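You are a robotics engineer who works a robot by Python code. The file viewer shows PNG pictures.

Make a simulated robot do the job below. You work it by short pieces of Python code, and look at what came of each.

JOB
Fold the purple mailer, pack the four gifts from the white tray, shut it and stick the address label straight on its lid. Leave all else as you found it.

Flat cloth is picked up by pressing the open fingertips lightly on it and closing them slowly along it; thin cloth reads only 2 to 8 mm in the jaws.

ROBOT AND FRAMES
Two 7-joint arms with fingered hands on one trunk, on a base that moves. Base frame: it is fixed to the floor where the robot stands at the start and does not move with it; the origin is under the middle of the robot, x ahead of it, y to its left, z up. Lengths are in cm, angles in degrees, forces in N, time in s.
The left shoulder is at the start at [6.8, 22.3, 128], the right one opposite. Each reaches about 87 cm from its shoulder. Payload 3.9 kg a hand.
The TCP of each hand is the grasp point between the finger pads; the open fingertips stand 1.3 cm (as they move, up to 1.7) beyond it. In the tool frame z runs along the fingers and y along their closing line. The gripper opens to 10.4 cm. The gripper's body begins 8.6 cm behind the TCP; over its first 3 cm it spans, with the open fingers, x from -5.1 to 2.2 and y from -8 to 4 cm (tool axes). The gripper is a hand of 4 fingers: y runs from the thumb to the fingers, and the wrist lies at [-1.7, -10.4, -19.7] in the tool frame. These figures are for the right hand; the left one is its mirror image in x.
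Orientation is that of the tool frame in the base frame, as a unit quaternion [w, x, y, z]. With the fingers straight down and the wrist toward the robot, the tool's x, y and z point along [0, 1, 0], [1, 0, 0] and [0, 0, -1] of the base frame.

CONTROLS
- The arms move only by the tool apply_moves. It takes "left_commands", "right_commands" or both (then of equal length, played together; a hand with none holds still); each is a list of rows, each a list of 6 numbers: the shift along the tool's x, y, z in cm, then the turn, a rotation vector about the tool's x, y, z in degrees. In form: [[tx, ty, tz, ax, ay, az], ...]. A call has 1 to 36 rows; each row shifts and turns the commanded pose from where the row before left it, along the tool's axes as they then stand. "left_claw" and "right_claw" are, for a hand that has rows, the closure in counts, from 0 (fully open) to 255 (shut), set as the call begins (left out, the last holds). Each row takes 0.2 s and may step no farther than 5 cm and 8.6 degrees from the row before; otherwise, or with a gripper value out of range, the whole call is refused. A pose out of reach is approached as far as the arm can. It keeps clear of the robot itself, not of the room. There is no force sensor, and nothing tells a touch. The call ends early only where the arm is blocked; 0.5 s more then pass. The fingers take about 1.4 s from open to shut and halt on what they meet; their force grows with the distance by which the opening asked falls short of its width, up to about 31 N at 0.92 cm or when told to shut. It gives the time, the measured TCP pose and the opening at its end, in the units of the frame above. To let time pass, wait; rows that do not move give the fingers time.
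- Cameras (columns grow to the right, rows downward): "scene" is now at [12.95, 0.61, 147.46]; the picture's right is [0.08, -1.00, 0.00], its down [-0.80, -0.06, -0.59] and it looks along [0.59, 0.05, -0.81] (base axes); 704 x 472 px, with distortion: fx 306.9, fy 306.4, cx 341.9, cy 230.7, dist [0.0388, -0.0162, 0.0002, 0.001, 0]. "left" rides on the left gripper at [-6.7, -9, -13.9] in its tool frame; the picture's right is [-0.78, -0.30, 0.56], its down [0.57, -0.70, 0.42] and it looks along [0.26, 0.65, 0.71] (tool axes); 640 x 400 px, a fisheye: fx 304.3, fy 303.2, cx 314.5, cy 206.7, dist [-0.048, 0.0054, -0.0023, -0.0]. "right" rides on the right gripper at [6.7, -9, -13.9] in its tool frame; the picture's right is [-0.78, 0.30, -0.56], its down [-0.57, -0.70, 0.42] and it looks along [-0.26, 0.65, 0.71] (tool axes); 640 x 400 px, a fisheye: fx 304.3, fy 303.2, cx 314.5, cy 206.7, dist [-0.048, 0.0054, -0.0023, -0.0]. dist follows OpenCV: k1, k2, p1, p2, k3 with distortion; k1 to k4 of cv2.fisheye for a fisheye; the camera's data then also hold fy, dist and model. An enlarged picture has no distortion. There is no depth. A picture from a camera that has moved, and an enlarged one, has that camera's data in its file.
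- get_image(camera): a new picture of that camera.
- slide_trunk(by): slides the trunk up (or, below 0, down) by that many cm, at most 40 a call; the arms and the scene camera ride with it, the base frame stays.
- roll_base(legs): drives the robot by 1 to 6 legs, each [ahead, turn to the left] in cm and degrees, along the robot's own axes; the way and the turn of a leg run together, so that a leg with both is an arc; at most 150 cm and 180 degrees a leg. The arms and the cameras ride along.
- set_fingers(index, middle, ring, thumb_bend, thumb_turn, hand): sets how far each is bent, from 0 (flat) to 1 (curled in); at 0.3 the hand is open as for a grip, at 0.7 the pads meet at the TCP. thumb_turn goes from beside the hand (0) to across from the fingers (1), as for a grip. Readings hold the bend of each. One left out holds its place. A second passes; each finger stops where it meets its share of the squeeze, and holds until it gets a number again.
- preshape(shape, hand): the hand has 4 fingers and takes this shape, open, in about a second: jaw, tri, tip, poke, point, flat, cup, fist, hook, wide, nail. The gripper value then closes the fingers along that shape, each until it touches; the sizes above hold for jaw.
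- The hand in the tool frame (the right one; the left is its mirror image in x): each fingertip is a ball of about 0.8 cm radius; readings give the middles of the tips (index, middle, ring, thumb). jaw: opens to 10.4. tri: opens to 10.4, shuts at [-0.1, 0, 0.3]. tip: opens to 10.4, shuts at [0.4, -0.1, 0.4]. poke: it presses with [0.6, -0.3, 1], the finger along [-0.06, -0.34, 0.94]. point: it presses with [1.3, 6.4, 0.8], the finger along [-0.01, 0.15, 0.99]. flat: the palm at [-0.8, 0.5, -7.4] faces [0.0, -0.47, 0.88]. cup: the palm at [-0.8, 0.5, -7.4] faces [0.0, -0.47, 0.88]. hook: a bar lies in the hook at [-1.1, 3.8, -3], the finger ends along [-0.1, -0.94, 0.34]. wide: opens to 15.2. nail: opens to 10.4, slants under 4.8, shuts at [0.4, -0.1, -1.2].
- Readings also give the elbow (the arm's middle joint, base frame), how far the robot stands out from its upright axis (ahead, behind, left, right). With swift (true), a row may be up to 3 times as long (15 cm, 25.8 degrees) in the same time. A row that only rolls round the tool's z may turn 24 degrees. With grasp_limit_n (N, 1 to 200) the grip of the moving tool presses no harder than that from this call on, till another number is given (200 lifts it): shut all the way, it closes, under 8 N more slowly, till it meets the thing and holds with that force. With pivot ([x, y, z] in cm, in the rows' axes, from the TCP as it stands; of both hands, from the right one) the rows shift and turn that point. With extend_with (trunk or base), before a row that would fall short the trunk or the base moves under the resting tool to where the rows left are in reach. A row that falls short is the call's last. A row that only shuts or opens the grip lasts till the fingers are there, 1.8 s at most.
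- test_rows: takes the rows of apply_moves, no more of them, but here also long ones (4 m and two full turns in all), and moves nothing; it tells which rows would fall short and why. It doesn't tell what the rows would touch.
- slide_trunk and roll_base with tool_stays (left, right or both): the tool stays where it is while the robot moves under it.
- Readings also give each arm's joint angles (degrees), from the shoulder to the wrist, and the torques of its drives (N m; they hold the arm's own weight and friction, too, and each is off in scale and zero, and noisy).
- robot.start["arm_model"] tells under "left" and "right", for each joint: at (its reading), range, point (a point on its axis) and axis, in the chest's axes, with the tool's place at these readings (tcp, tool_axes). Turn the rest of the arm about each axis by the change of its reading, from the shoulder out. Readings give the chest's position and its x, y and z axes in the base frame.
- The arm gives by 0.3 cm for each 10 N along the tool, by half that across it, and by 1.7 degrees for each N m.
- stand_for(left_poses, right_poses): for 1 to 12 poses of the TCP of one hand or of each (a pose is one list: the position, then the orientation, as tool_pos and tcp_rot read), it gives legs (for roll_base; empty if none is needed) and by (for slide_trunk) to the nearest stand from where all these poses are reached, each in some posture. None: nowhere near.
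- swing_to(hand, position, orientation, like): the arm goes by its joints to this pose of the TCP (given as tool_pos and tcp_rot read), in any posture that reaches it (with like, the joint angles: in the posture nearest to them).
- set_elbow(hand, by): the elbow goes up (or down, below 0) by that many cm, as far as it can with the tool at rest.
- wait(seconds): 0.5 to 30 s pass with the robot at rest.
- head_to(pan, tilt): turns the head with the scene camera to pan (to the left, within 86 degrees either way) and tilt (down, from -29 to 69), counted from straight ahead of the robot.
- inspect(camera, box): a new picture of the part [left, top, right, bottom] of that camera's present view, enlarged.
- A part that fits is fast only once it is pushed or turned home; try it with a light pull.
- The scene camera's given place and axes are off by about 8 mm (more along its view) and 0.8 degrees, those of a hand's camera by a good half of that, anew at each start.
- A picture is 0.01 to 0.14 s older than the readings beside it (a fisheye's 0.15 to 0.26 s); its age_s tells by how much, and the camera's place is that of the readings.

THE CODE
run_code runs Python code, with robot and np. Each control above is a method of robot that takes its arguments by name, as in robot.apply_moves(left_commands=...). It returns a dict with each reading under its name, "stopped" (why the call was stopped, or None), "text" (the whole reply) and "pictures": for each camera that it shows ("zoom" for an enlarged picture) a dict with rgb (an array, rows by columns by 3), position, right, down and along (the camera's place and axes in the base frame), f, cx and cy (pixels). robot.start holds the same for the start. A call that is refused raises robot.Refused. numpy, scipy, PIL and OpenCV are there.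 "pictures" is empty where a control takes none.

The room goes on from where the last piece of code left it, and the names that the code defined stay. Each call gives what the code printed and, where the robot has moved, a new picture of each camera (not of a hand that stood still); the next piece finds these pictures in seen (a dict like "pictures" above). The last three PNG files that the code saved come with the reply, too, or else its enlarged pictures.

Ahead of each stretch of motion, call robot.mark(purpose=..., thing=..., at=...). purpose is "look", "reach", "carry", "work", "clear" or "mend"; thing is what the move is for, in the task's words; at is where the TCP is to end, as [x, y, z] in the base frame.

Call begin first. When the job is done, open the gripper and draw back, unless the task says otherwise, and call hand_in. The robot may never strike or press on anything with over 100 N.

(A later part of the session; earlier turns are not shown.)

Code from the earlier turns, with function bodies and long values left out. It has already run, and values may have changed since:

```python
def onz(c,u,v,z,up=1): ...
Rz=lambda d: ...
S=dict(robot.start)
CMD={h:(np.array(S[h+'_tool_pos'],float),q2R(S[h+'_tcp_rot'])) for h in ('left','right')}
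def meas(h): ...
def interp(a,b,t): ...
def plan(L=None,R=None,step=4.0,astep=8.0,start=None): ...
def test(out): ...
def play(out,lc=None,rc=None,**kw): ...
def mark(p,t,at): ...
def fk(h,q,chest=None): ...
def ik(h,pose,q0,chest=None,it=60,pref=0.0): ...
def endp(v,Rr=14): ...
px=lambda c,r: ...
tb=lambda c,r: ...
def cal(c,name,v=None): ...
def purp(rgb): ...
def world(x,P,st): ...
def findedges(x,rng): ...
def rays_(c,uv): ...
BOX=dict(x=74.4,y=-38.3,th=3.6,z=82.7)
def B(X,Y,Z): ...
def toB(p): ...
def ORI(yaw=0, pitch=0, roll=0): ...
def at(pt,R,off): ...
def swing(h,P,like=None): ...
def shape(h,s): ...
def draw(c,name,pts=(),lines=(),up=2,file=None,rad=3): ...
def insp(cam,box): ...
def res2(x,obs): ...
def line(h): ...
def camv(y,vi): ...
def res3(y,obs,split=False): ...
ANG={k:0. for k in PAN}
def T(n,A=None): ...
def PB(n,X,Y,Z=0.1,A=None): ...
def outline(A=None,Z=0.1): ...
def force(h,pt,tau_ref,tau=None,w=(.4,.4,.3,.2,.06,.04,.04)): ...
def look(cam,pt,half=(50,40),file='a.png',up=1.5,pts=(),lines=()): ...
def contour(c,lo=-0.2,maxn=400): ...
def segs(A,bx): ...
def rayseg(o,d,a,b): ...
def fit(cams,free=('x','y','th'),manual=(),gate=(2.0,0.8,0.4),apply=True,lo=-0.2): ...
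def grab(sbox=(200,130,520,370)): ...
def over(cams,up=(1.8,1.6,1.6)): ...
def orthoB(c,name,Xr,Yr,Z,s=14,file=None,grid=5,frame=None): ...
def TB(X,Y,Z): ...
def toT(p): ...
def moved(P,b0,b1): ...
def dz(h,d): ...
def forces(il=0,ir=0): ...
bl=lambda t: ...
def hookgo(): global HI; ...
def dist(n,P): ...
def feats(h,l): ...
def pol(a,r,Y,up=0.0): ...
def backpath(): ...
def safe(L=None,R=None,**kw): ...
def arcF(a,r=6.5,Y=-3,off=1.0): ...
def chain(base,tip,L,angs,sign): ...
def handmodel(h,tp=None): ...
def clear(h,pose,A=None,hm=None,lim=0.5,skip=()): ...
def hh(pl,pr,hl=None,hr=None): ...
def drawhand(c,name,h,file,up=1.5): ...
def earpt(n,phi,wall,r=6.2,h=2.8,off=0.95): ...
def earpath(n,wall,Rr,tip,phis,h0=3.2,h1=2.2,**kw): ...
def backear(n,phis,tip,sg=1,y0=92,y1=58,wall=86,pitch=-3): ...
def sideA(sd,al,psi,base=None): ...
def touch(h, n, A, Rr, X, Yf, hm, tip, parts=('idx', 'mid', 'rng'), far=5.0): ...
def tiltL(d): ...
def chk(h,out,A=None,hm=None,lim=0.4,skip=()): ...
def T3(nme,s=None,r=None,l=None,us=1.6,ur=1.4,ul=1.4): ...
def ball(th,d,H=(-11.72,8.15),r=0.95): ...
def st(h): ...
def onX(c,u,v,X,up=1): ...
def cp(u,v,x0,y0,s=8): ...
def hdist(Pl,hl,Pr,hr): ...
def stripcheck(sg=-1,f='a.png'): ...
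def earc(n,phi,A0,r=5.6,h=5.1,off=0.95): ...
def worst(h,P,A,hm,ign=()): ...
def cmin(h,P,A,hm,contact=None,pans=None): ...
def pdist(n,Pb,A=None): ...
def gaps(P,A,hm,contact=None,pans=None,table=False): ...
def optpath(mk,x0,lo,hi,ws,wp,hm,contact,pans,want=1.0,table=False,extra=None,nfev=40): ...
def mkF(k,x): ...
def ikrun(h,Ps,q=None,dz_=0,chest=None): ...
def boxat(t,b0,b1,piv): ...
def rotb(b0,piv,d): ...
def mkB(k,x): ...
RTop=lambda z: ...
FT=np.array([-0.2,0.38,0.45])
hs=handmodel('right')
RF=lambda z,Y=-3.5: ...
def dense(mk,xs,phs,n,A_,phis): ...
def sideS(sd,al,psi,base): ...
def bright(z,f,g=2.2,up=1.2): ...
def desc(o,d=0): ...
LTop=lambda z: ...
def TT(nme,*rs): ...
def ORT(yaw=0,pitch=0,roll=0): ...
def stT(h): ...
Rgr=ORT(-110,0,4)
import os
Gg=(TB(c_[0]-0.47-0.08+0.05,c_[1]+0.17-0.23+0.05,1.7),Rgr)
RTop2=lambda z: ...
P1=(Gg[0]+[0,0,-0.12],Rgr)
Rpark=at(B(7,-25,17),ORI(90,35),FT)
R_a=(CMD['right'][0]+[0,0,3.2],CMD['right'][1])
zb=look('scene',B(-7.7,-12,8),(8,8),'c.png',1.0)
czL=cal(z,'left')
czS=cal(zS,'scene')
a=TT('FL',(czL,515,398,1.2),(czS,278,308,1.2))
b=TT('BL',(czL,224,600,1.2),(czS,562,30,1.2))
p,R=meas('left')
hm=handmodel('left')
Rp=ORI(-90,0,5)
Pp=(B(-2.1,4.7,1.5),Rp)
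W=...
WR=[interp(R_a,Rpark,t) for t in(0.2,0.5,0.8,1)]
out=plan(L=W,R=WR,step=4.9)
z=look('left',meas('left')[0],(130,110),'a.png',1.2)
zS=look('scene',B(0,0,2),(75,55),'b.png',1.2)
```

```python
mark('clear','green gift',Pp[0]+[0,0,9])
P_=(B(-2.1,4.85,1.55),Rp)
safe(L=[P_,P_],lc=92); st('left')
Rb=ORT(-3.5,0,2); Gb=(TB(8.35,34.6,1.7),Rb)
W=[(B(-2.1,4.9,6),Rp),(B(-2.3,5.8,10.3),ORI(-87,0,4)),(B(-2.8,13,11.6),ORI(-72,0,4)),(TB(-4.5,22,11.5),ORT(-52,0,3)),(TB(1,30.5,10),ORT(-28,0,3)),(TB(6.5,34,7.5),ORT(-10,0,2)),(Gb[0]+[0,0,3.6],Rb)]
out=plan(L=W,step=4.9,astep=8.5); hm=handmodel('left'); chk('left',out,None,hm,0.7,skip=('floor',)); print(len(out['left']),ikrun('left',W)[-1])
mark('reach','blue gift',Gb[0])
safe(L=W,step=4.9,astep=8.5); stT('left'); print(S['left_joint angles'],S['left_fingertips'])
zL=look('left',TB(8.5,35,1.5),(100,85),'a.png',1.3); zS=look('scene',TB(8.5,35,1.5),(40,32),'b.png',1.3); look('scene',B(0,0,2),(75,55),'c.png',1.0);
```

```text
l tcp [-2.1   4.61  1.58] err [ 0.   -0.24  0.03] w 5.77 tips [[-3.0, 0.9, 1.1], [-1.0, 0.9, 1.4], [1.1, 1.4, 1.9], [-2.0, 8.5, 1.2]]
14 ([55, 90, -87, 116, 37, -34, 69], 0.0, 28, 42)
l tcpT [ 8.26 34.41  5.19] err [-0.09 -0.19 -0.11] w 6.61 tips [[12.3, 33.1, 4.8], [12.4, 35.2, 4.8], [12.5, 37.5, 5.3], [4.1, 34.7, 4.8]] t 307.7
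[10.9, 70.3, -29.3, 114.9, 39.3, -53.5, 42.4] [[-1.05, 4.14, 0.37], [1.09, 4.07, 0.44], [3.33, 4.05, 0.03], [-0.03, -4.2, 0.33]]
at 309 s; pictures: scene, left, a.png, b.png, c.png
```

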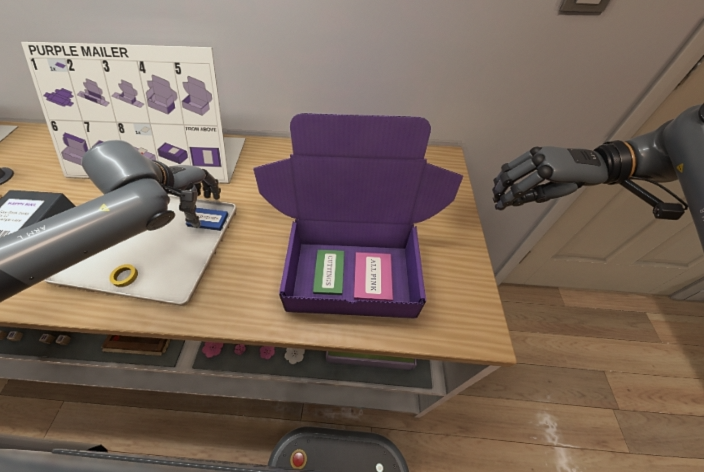

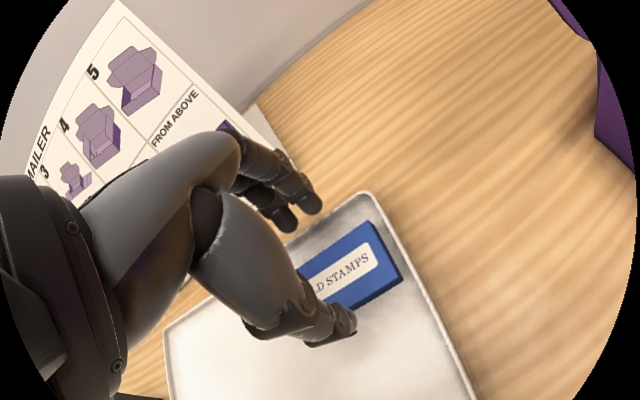

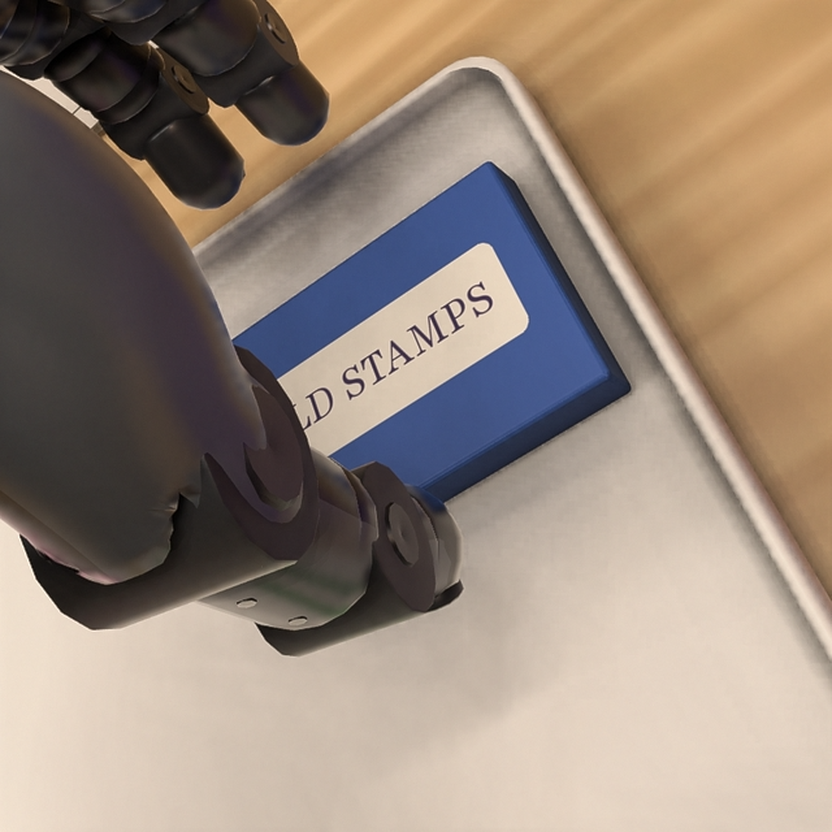

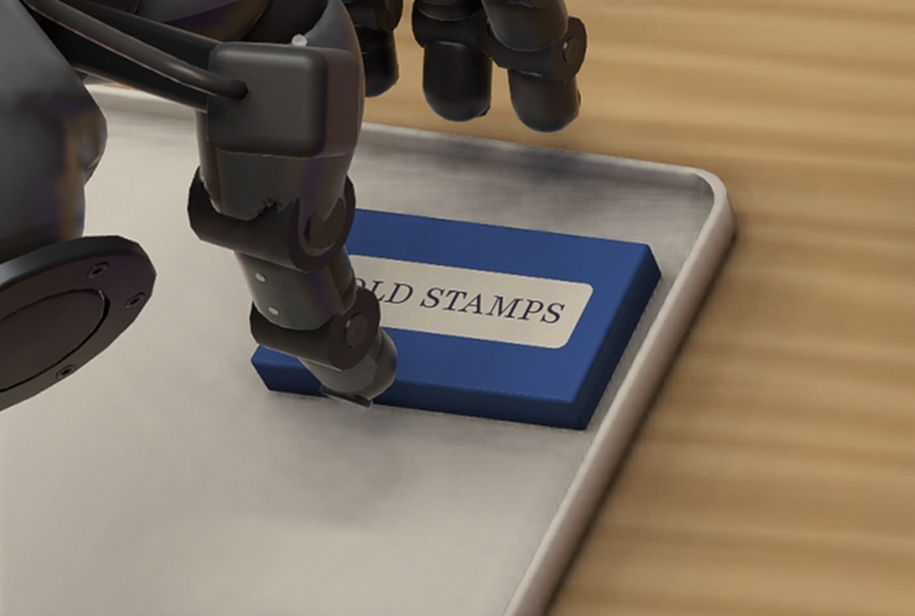

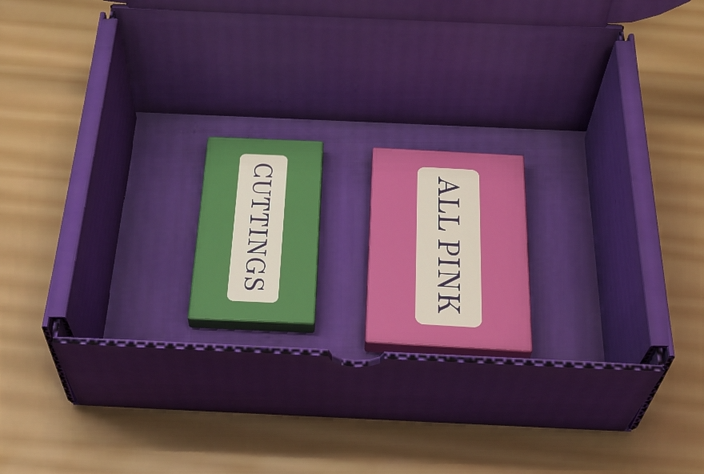

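```python
czL=cal(zL,'left'); czS=cal(zS,'scene')
for nme,u,v,Z in[('BR',487,162,1.65),('FR',607,377,1.65),('FR bot',631,390,0.45),('back edge',238,338,1.65),('rim back',300,175,1.4),('rim back',220,235,1.4)]: print(nme,np.round(toT(onz(czL,u,v,82+Z,1.3)),2))
for nme,u,v,Z in[('BR',647,244,1.65),('FR',574,402,1.65),('FR bot',583,429,0.45),('FL',251,358,1.65),('rim back',520,143,1.4)]: print('s',nme,np.round(toT(onz(czS,u,v,82+Z,1.3)),2))
zc=look('scene',B(0,0,2),(75,55),'c.png',1.0); cz=cal(zc,'scene')
for nme,pts in[('pink',[(373,149),(524,155),(532,350),(366,343)]),('green',[(208,138),(323,141),(315,323),(189,320)])]: print(nme,[list(np.round(toB(onz(cz,u,v,83.05)),1)) for u,v in pts])
os.remove('c.png')
```

```text
BR [10.77 31.23  1.65]
FR [ 5.9  31.59  1.65]
FR bot [ 5.96 31.58  0.45]
back edge [11.22 37.78  1.65]
rim back [13.83 34.94  1.4 ]
rim back [13.99 37.37  1.4 ]
s BR [10.78 31.01  1.65]
s FR [ 5.88 31.24  1.65]
s FR bot [ 5.98 31.43  0.45]
s FL [ 6.52 39.23  1.65]
s rim back [13.99 35.33  1.4 ]
pink [[5.7, -0.8, 1.0], [5.8, -8.3, 1.0], [-4.6, -8.2, 1.0], [-4.7, -0.7, 1.0]]
green [[5.9, 7.5, 1.0], [6.1, 1.8, 1.0], [-3.9, 1.6, 1.0], [-4.1, 7.4, 1.0]]
at 311 s; pictures: 752_zoom.png
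```

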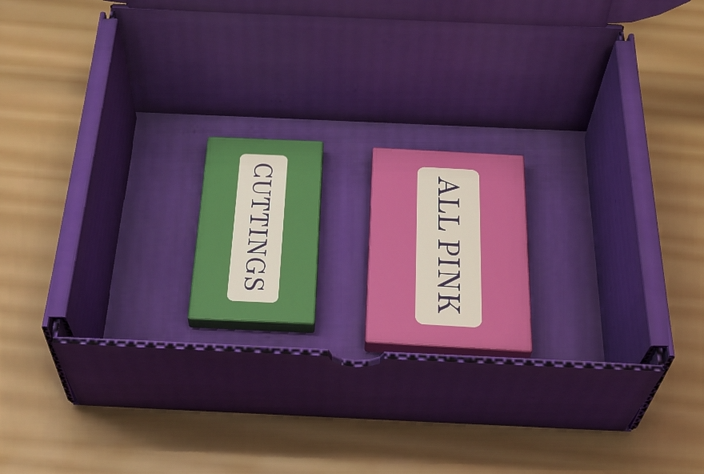

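```python
print(stT('left')); print(CMD['left'])
```

```text
l tcpT [ 8.26 34.41  5.19] err [-0.09 -0.19 -0.11] w 6.61 tips [[12.3, 33.1, 4.8], [12.4, 35.2, 4.8], [12.5, 37.5, 5.3], [4.1, 34.7, 4.8]] t 307.7
None
(array([81.66, -3.46, 87.3 ]), array([[ 0.01,  1.  ,  0.  ],
       [ 1.  , -0.01,  0.03],
       [ 0.03, -0.  , -1.  ]]))
at 311 s; pictures: none, as the robot has not moved
```

```python
c=robot.get_image(camera='left')['pictures']['left']
pts=[TB(x,y,1.65) for x in (6.15,11.05) for y in (31.4,39.2)]
draw(c,'left',pts=pts,up=1.8,file='a.png')
z=insp('scene',(60,60,500,355)); draw(z,'scene',pts=pts,lines=outline(),up=1.6,file='b.png')
print(ANG)
```

```text
{'floor': 0.0, 'F': 86.27754661895217, 'B': 84.47300729732493, 'lid': 1.272194906269454, 'tuck': 0.0, 'FeL': 90, 'BeL': 90, 'OL': 90, 'SL': 85, 'IL': 95, 'flL': 1.8543629643103032, 'FeR': 90, 'BeR': 90, 'OR': 90, 'SR': 82, 'IR': 97, 'flR': 0.9152145212021812}
at 314 s; pictures: a.png, b.png
```

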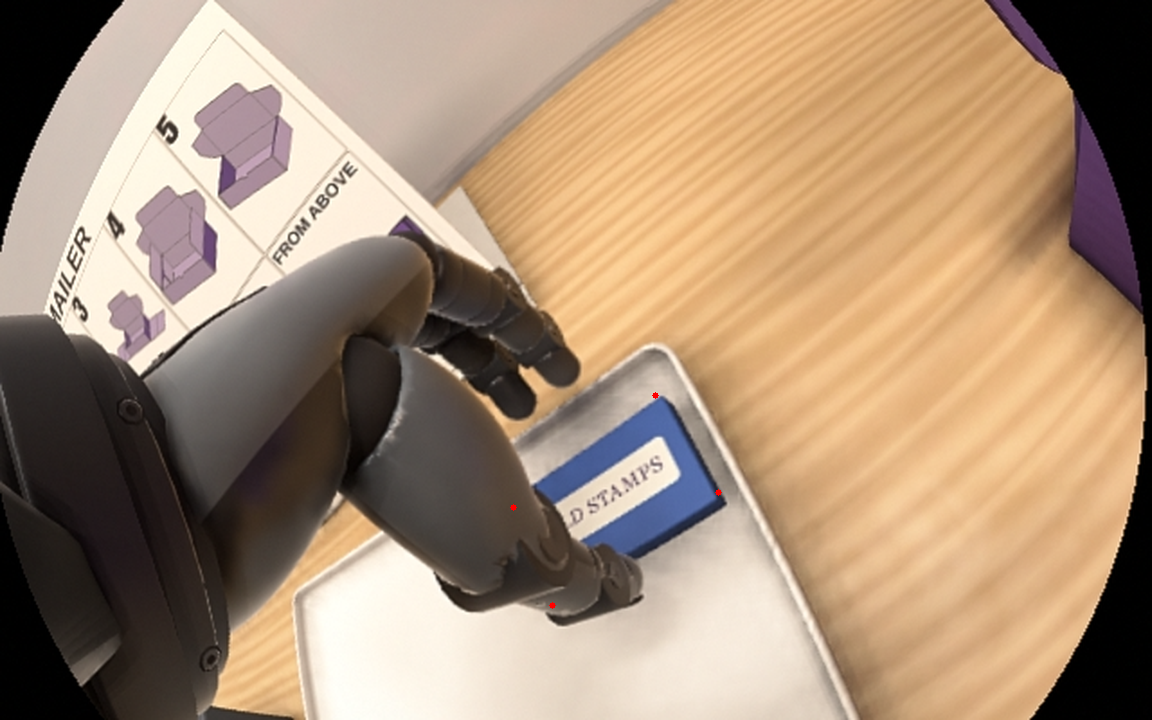

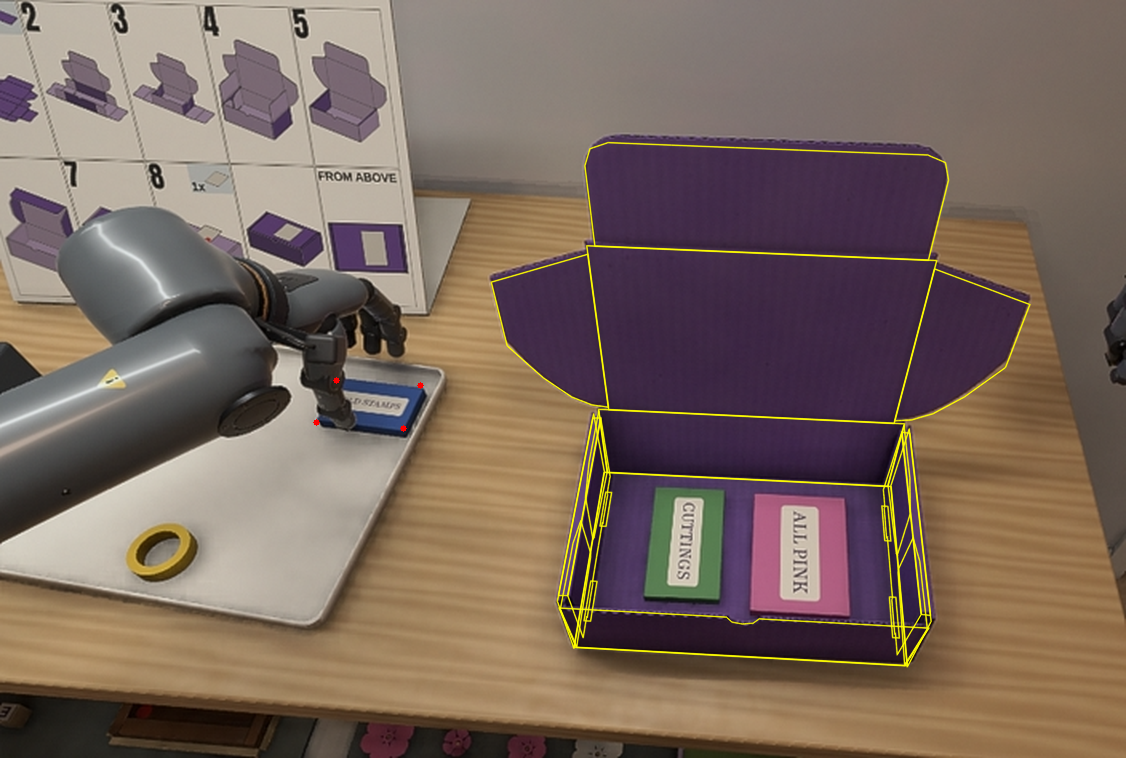

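```python
Gb=(TB(8.45,34.9,1.72),Rb)
mark('reach','blue gift',Gb[0])
safe(L=[Gb],step=1.8); stT('left')
r=play({'left':[Gb]*4},lc=255,grasp_limit_n=11); stT('left')
c=robot.get_image(camera='left')['pictures']['left']; draw(c,'left',up=1.8,file='a.png')
look('scene',TB(8.5,35,2),(45,35),'b.png')
```

```text
l tcpT [ 8.47 34.74  1.73] err [ 0.02 -0.16  0.01] w 6.55 tips [[12.5, 33.4, 1.4], [12.6, 35.5, 1.4], [12.7, 37.8, 1.8], [4.3, 35.0, 1.4]] t 314.9
l tcpT [ 8.55 34.71  1.74] err [ 0.1  -0.19  0.02] w 4.75 tips [[11.4, 33.6, 1.3], [11.5, 35.6, 1.4], [11.5, 37.8, 1.7], [5.0, 35.0, 1.5]] t 316.2
at 317 s; pictures: scene, left, a.png, b.png
```

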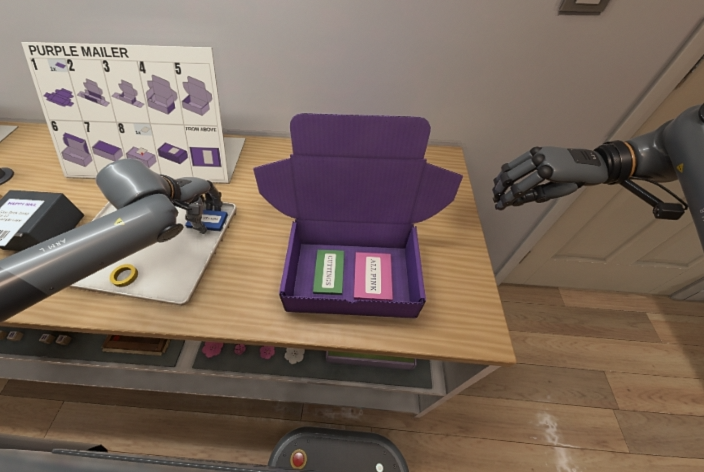

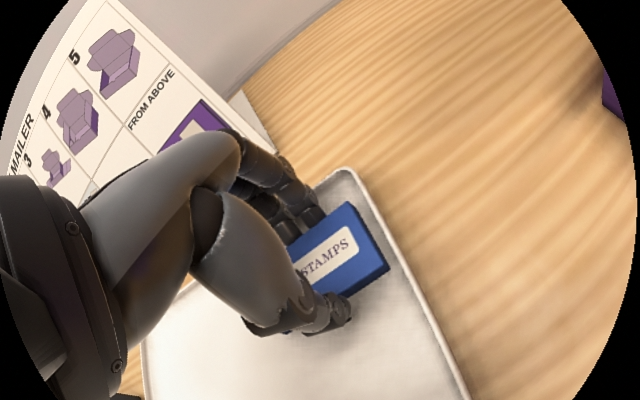

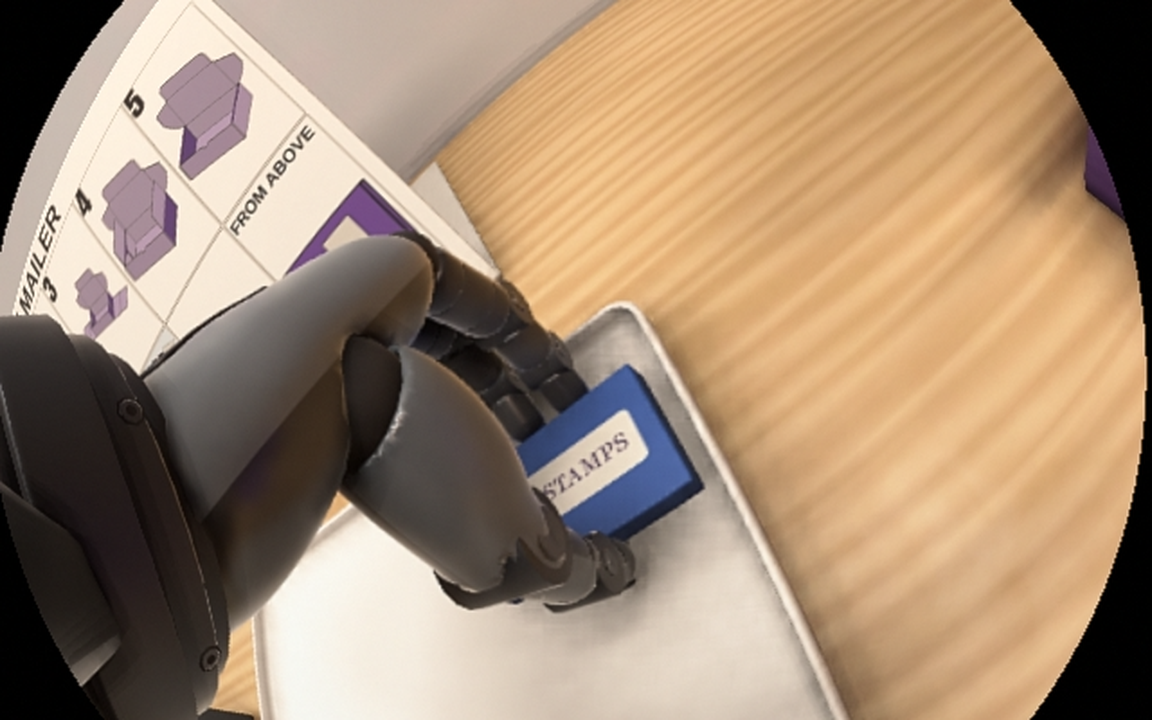

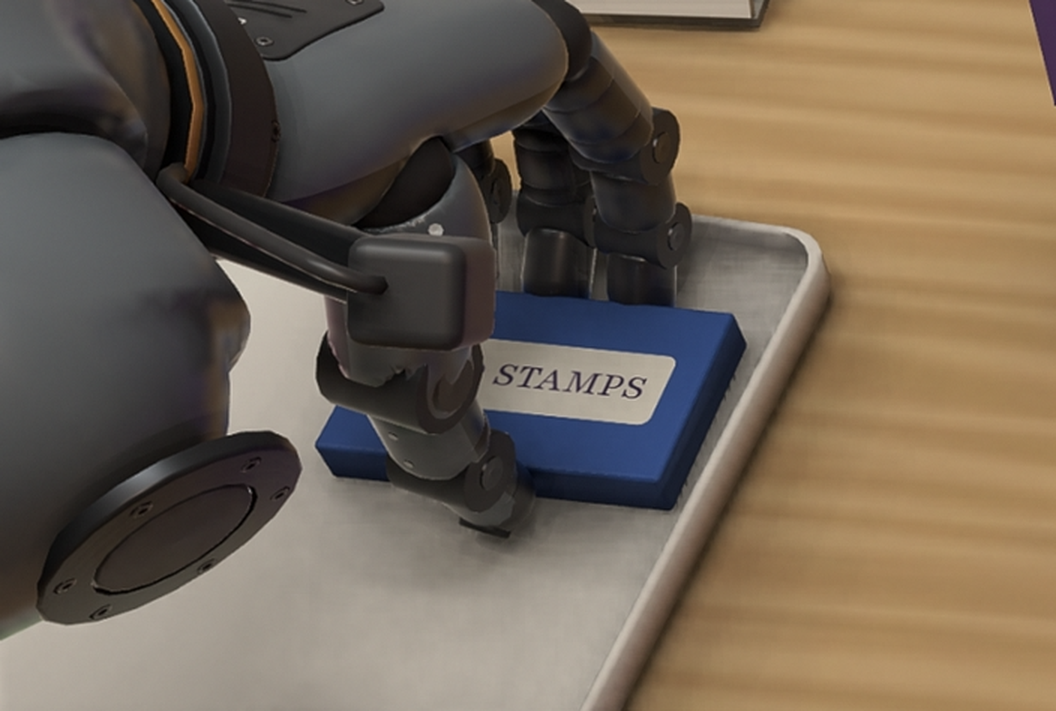

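```python
hmb=handmodel('left')
Rp=ORI(-90,0,2)
W=[(TB(7.6,34.9,4.5),Rb),(TB(1.5,31,10.5),ORT(-25,0,2)),(TB(-3.8,21,12.8),ORT(-55,0,2)),(B(-0.5,6,12.6),ORI(-82,0,2)),(B(0,-3.0,10.0),Rp),(B(0,-4.6,5.5),Rp)]
Pb=(B(0,-4.7,2.45),Rp)
out=plan(L=W+[Pb],step=[3,4,4.5,4.5,4,3,1.6]); print(test(out)[:300]); chk('left',out,hm=hmb,lim=1.5)
print(len(out['left']))
```

```text
every row is in reach
left fingertips at the last pose, as now bent (base frame): [[71.2, -45.3, 83.9], [73.2, -45.2, 84.0], [75.2, -45.0, 84.5], [71.6, -39.1, 84.0]]
l 16 {'SR:mid1': 1.5, 'SR:mid2': 1.5, 'IR:mid1': 1.4, 'IR:mid2': 1.4}
l 17 {'SR:mid1': 1.4, 'SR:mid2': 1.4, 'IR:mid1': 1.2, 'IR:mid2': 1.2}
l 18 {'floor:idx3': 1.0, 'floor:mid3': 1.0, 'floor:rng3': 1.4, 'floor:th2': 1.0, 'IR:mid1': 1.1, 'IR:mid2': 1.1, 'table:idx3': 1.2, 'table:mid3': 1.2, 'table:th2': 1.2}
19
at 319 s; pictures: scene
```

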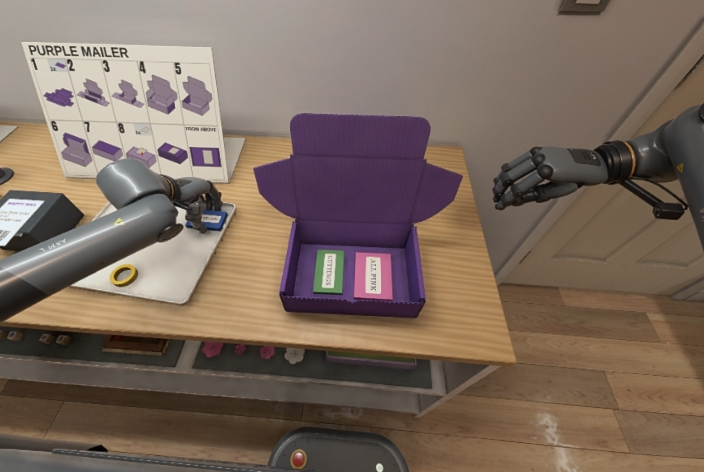

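```python
Pb=(B(0,-4.3,2.42),Rp)
W[-1]=(B(0,-4.3,3.6),Rp)
mark('carry','blue gift',Pb[0])
safe(L=W,step=[3,4,4.5,4.5,4,3]); st('left')
look('scene',B(0,-3,3),(60,45),'b.png')
```

```text
l tcp [-0.09 -4.41  3.47] err [-0.09 -0.11 -0.13] w 4.33 tips [[-1.0, -7.2, 3.0], [1.0, -7.3, 3.1], [3.1, -7.3, 3.6], [-0.0, -1.0, 3.2]]
at 324 s; pictures: scene, left, b.png
```

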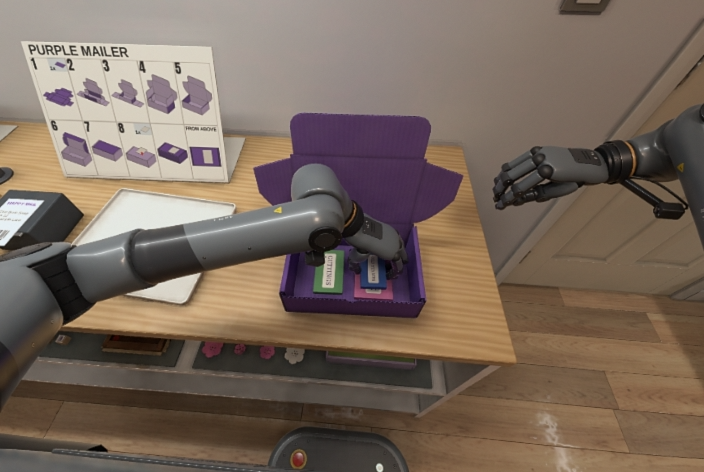

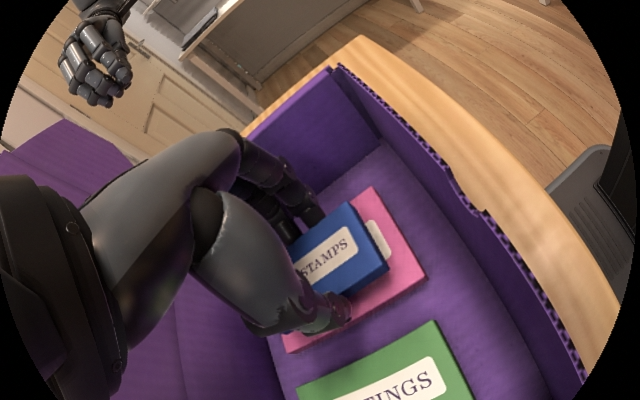

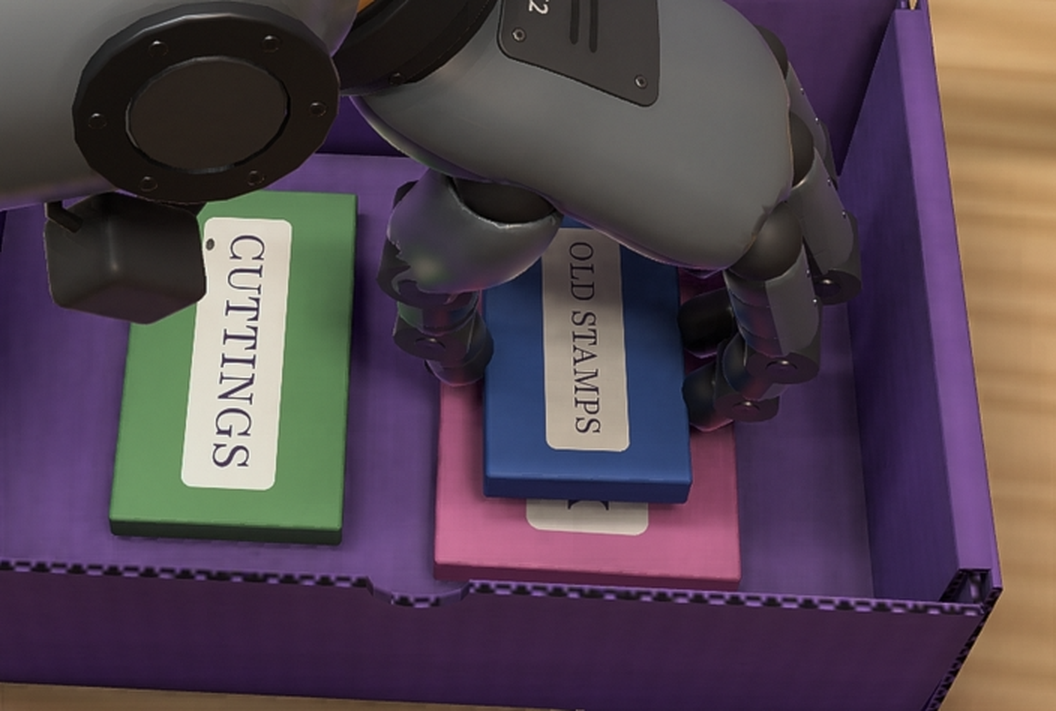

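```python
Pb=(B(0,-4.3,2.5),Rp)
safe(L=[Pb],step=1.2); st('left')
mark('clear','blue gift',B(0,-4,12))
r=play({'left':[Pb]*3},lc=104); st('left')
look('scene',B(0,-3,3),(60,45),'b.png')
q0=np.array(S['left_joints']) if 'left_joints' in S else None
print([k for k in S.keys()])
for yaw in (-90,-75,-60,-45):
  for pit in (0,10):
    Rr=ORT(yaw,pit,2)
    out=plan(L=[(B(0,-3.8,7),Rp),(B(-1,2,12.6),Rp),(TB(-5,22,12.8),ORT((yaw-90)/2,0,2)),(TB(-7.1,44,8),Rr),(TB(-7.1,46.75,1.75),Rr)],step=4.5)
    print(yaw,pit,test(out)[:200].split('\n')[0])
```

```text
l tcp [ 0.04 -4.47  2.73] err [ 0.04 -0.17  0.23] w 4.35 tips [[-0.9, -7.3, 2.3], [1.2, -7.3, 2.4], [3.2, -7.2, 2.8], [0.1, -1.1, 2.4]]
l tcp [ 0.02 -4.49  2.59] err [ 0.02 -0.19  0.09] w 5.7 tips [[-1.0, -8.2, 2.1], [1.1, -8.4, 2.2], [3.3, -8.0, 2.7], [0.1, -1.1, 2.3]]
['stopped', 'text', 'clock', 'left_tool_pos', 'left_tcp_rot', 'left_gripper_width', 'left_shape', 'left_bend', 'left_fingertips', 'left_joint angles', 'left_joint torques', 'left_elbow', 'right_tool_pos', 'right_tcp_rot', 'right_gripper_width', 'right_shape', 'right_bend', 'right_fingertips', 'right_joint angles', 'right_joint torques', 'right_elbow', 'trunk travel left (down, up)', 'robot x, y, heading', 'stands out', 'chest position', 'chest axes', 'head pan, tilt', 'pictures', 'arm_model', 'right hand out of reach, approached as far as the arm can', "left joints allow a turn about the tool's z of", "right joints allow a turn about the tool's z of"]
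-90 0 every row is in reach
-90 10 every row is in reach
-75 0 every row is in reach
-75 10 every row is in reach
-60 0 every row is in reach
-60 10 every row is in reach
-45 0 every row is in reach
-45 10 every row is in reach
at 330 s; pictures: scene, left, b.png
```

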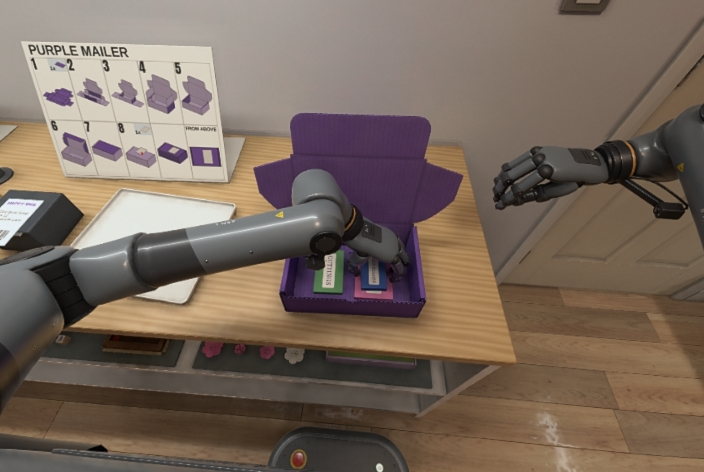

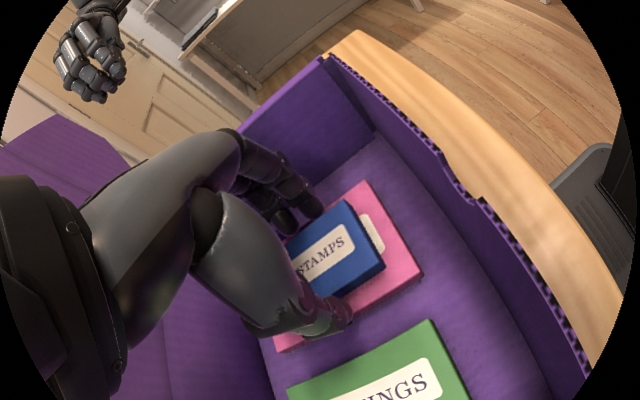

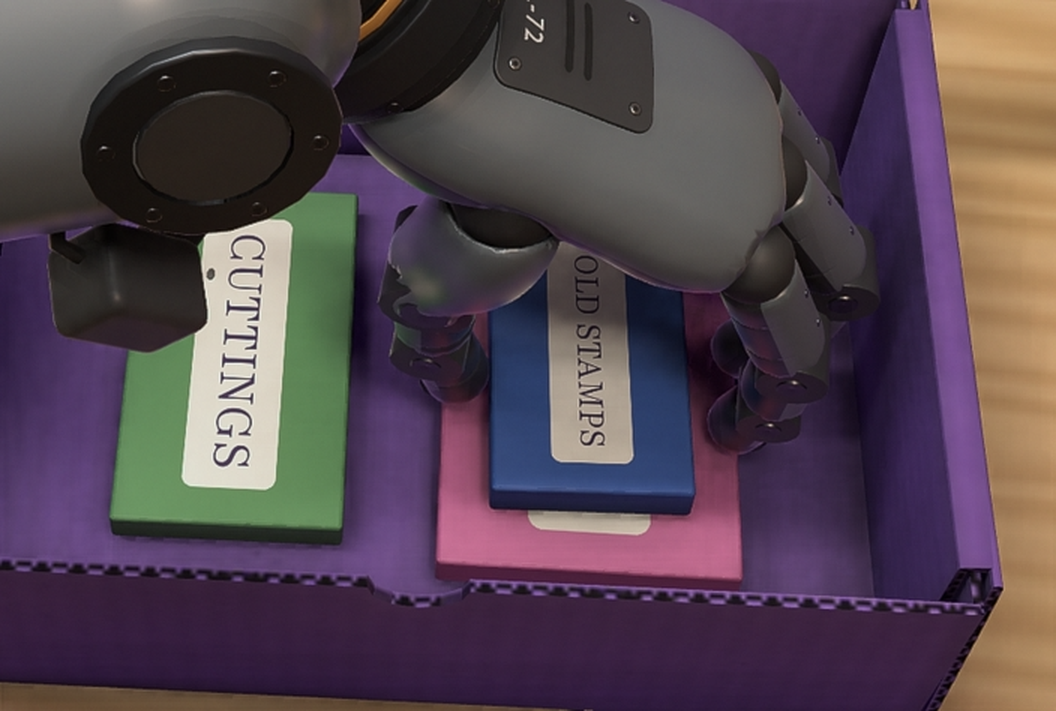

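```python
Rr=ORT(-85,0,2)
W=[(B(0,-3.8,4.0),Rp),(B(0,-3.2,8),Rp),(B(-1,3,12.3),Rp),(TB(-5,20,12.3),ORT(-87,0,2)),(TB(-6.9,42,9),Rr),(TB(-7.0,46.85,5.0),Rr)]
out=plan(L=W,step=[1.6,4,4.8,4.8,4.8,3.3]); print(test(out)[:200]); chk('left',out,hm=handmodel('left'),lim=1.0)
mark('reach','yellow ring gift',TB(-7.0,46.85,1.75))
r=play(out,lc=100); stT('left')
c=robot.get_image(camera='left')['pictures']['left']
cir=[TB(-7.1+2.35*np.cos(a),46.75+2.35*np.sin(a),1.4) for a in np.linspace(0,2*np.pi,12,endpoint=False)]
look('left',TB(-7.1,46.75,1.4),(90,65),'a.png',pts=cir)
look('scene',TB(-7.1,46.75,1.4),(50,40),'b.png',pts=cir)
```

```text
every row is in reach
left fingertips at the last pose, as now bent (base frame): [[65.3, 4.0, 86.4], [67.4, 4.2, 86.5], [69.4, 5.0, 86.9], [65.3, 11.4, 86.5]]
l tcpT [-6.91 46.79  4.72] err [ 0.09 -0.06 -0.28] w 6.24 tips [[-7.7, 42.8, 4.3], [-5.5, 43.0, 4.4], [-3.3, 43.1, 4.9], [-7.3, 50.8, 4.4]] t 335.3
at 337 s; pictures: scene, left, a.png, b.png
```

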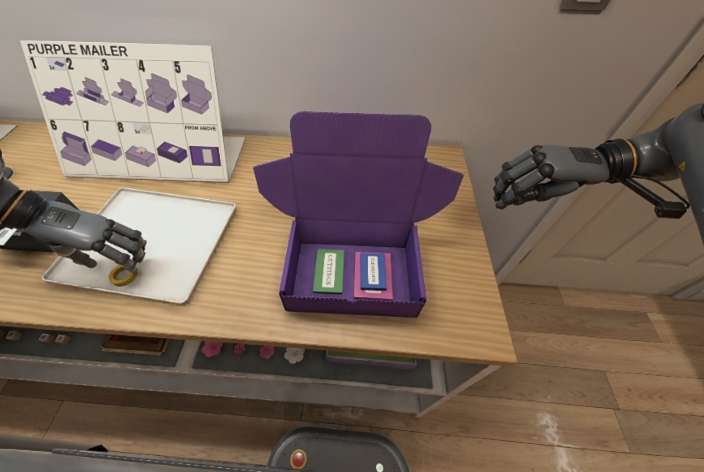

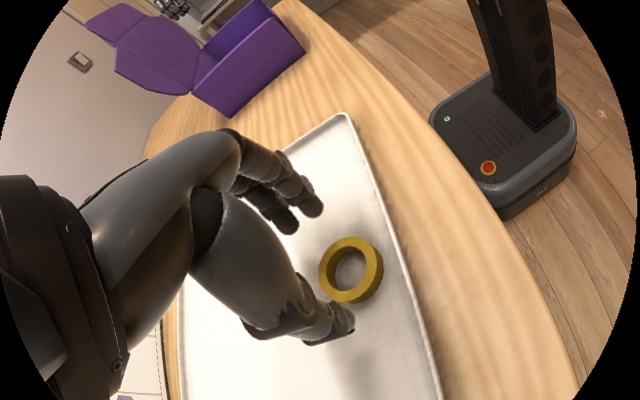

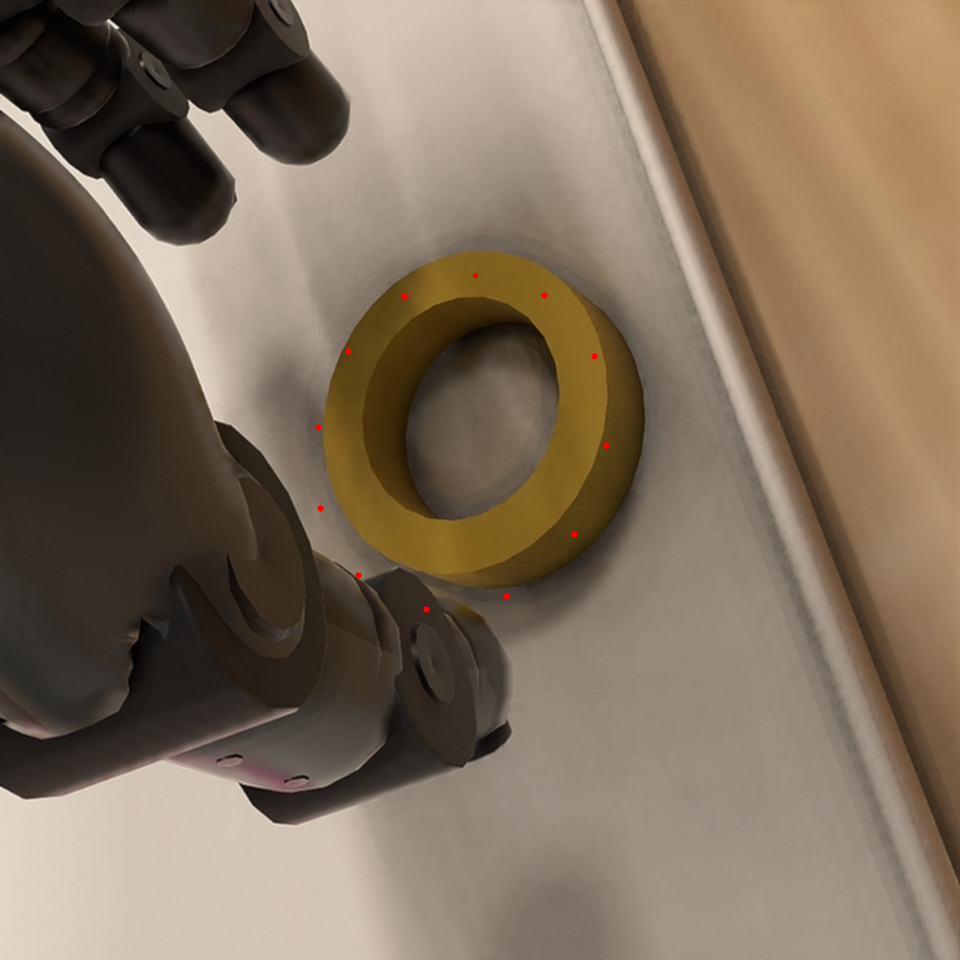

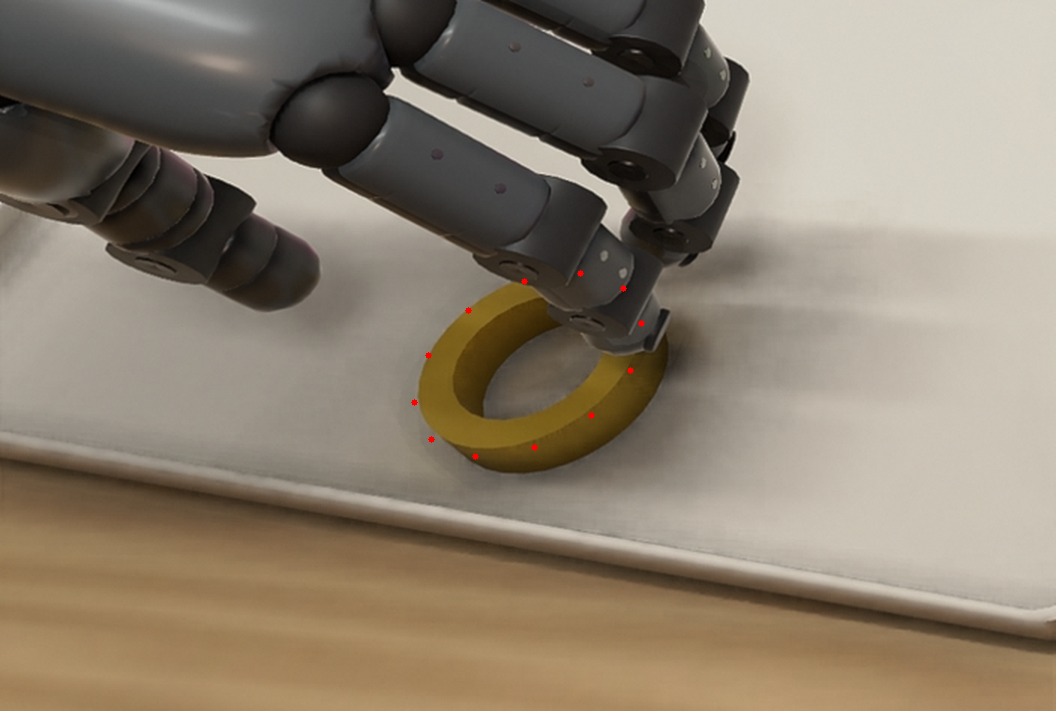

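```python
cir=[]
zl=look('left',TB(-7.1,46.75,1.4),(90,65),'a.png'); zs=look('scene',TB(-7.1,46.75,1.4),(50,40),'b.png')
print(zl['rgb'].shape,zs['rgb'].shape)
p=TT('ring top',(cal(zl,'left'),464,411,1.5),(cal(zs,'scene'),531,357,1.5))
for z in (1.4,1.7,2.0): print(z,np.round(toT(onz(cal(zl,'left'),464,411,82+z,1.5)),2))
```

```text
(640, 640, 3) (474, 704, 3)
ring top [-7.28 46.51  1.66] [0.16, 0.16]
1.4 [-7.35 46.41  1.4 ]
1.7 [-7.47 46.57  1.7 ]
2.0 [-7.6  46.72  2.  ]
at 340 s; pictures: a.png, b.png
```

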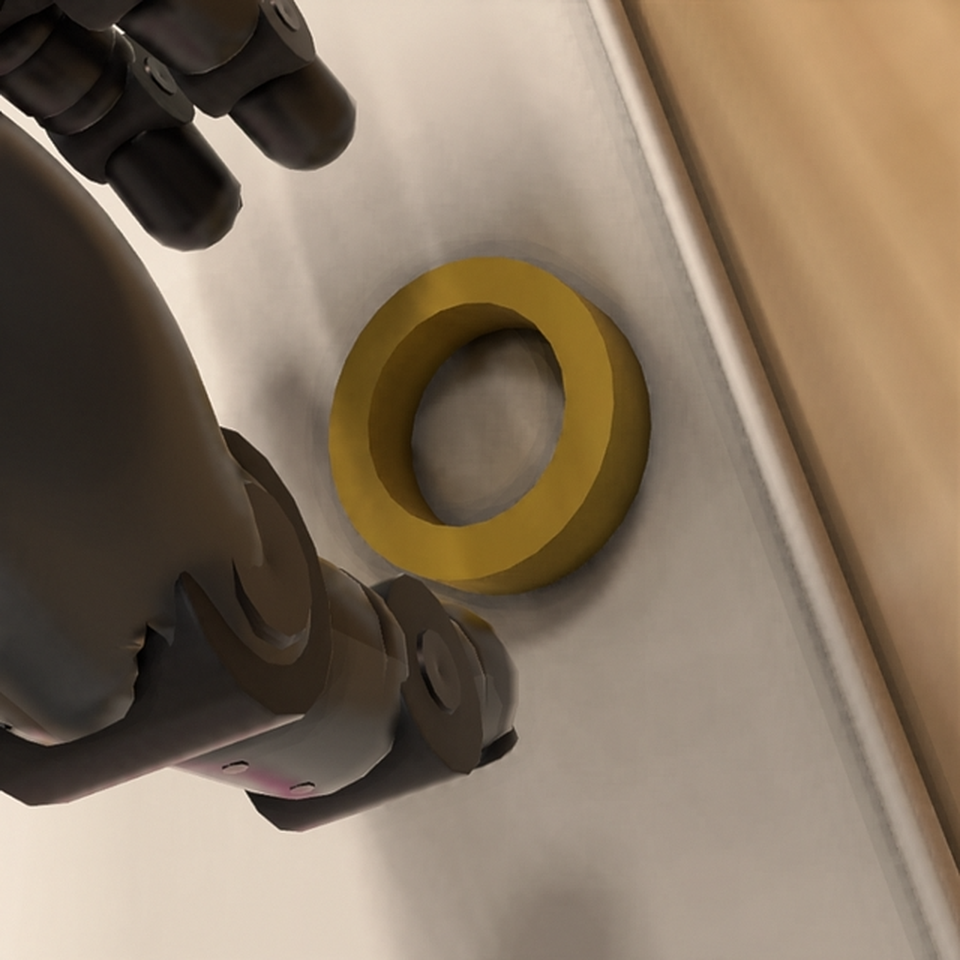

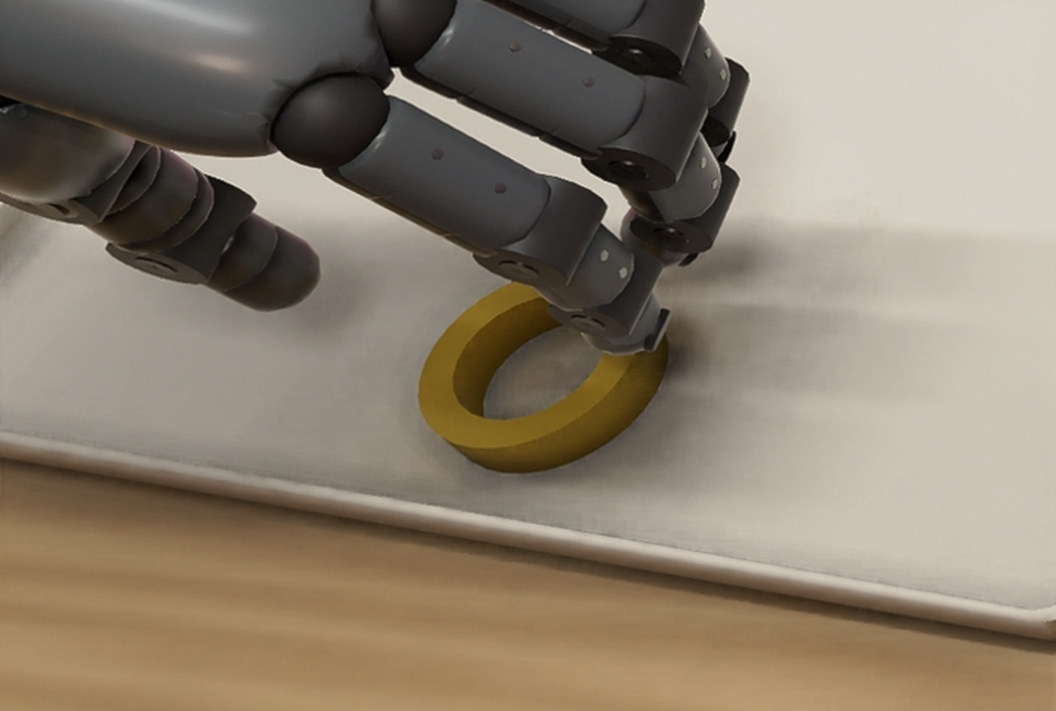

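```python
Gr=(TB(-7.33,46.58,1.95),Rr)
safe(L=[Gr],step=1.6); stT('left')
r=play({'left':[Gr]*4},lc=255,grasp_limit_n=10); stT('left')
look('left',TB(-7.1,46.75,1.4),(90,65),'a.png',up=1.2); look('scene',TB(-7.1,46.75,1.4),(50,40),'b.png')
hmr=handmodel('left')
for yw,pt in ((-90,0),(-85,0),(-90,-8)):
  for y in (4.6,4.0,3.4):
    print(yw,pt,y,clear('left',(B(1.0,y,2.6),ORI(yw,pt,2)),None,hmr,1.6,('floor','table')))
```

```text
l tcpT [-7.19 46.62  1.75] err [ 0.14  0.04 -0.2 ] w 6.24 tips [[-8.0, 42.6, 1.3], [-5.8, 42.8, 1.4], [-3.6, 42.9, 1.9], [-7.6, 50.6, 1.5]] t 342.7
l tcpT [-7.2  46.6   1.79] err [ 0.13  0.02 -0.16] w 3.58 tips [[-7.9, 43.9, 1.4], [-5.9, 44.3, 1.5], [-3.9, 45.0, 1.9], [-7.5, 49.4, 1.5]] t 344.7
-90 0 4.6 {'table:idx3': 1.4, 'table:mid3': 1.5, 'table:th2': 1.3}
-90 0 4.0 {'table:idx3': 1.4, 'table:mid3': 1.5, 'table:th2': 1.3}
-90 0 3.4 {'table:idx3': 1.4, 'table:mid3': 1.5, 'table:th2': 1.3}
-85 0 4.6 {'table:idx3': 1.4, 'table:mid3': 1.5, 'table:th2': 1.3}
-85 0 4.0 {'table:idx3': 1.4, 'table:mid3': 1.5, 'table:th2': 1.3}
-85 0 3.4 {'table:idx3': 1.4, 'table:mid3': 1.5, 'table:th2': 1.3}
-90 -8 4.6 {'table:idx3': 1.0, 'table:mid3': 1.2, 'table:rng3': 1.6}
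-90 -8 4.0 {'table:idx3': 1.0, 'table:mid3': 1.2, 'table:rng3': 1.6}
-90 -8 3.4 {'table:idx3': 1.0, 'table:mid3': 1.2, 'table:rng3': 1.6}
at 346 s; pictures: scene, left, a.png, b.png
```

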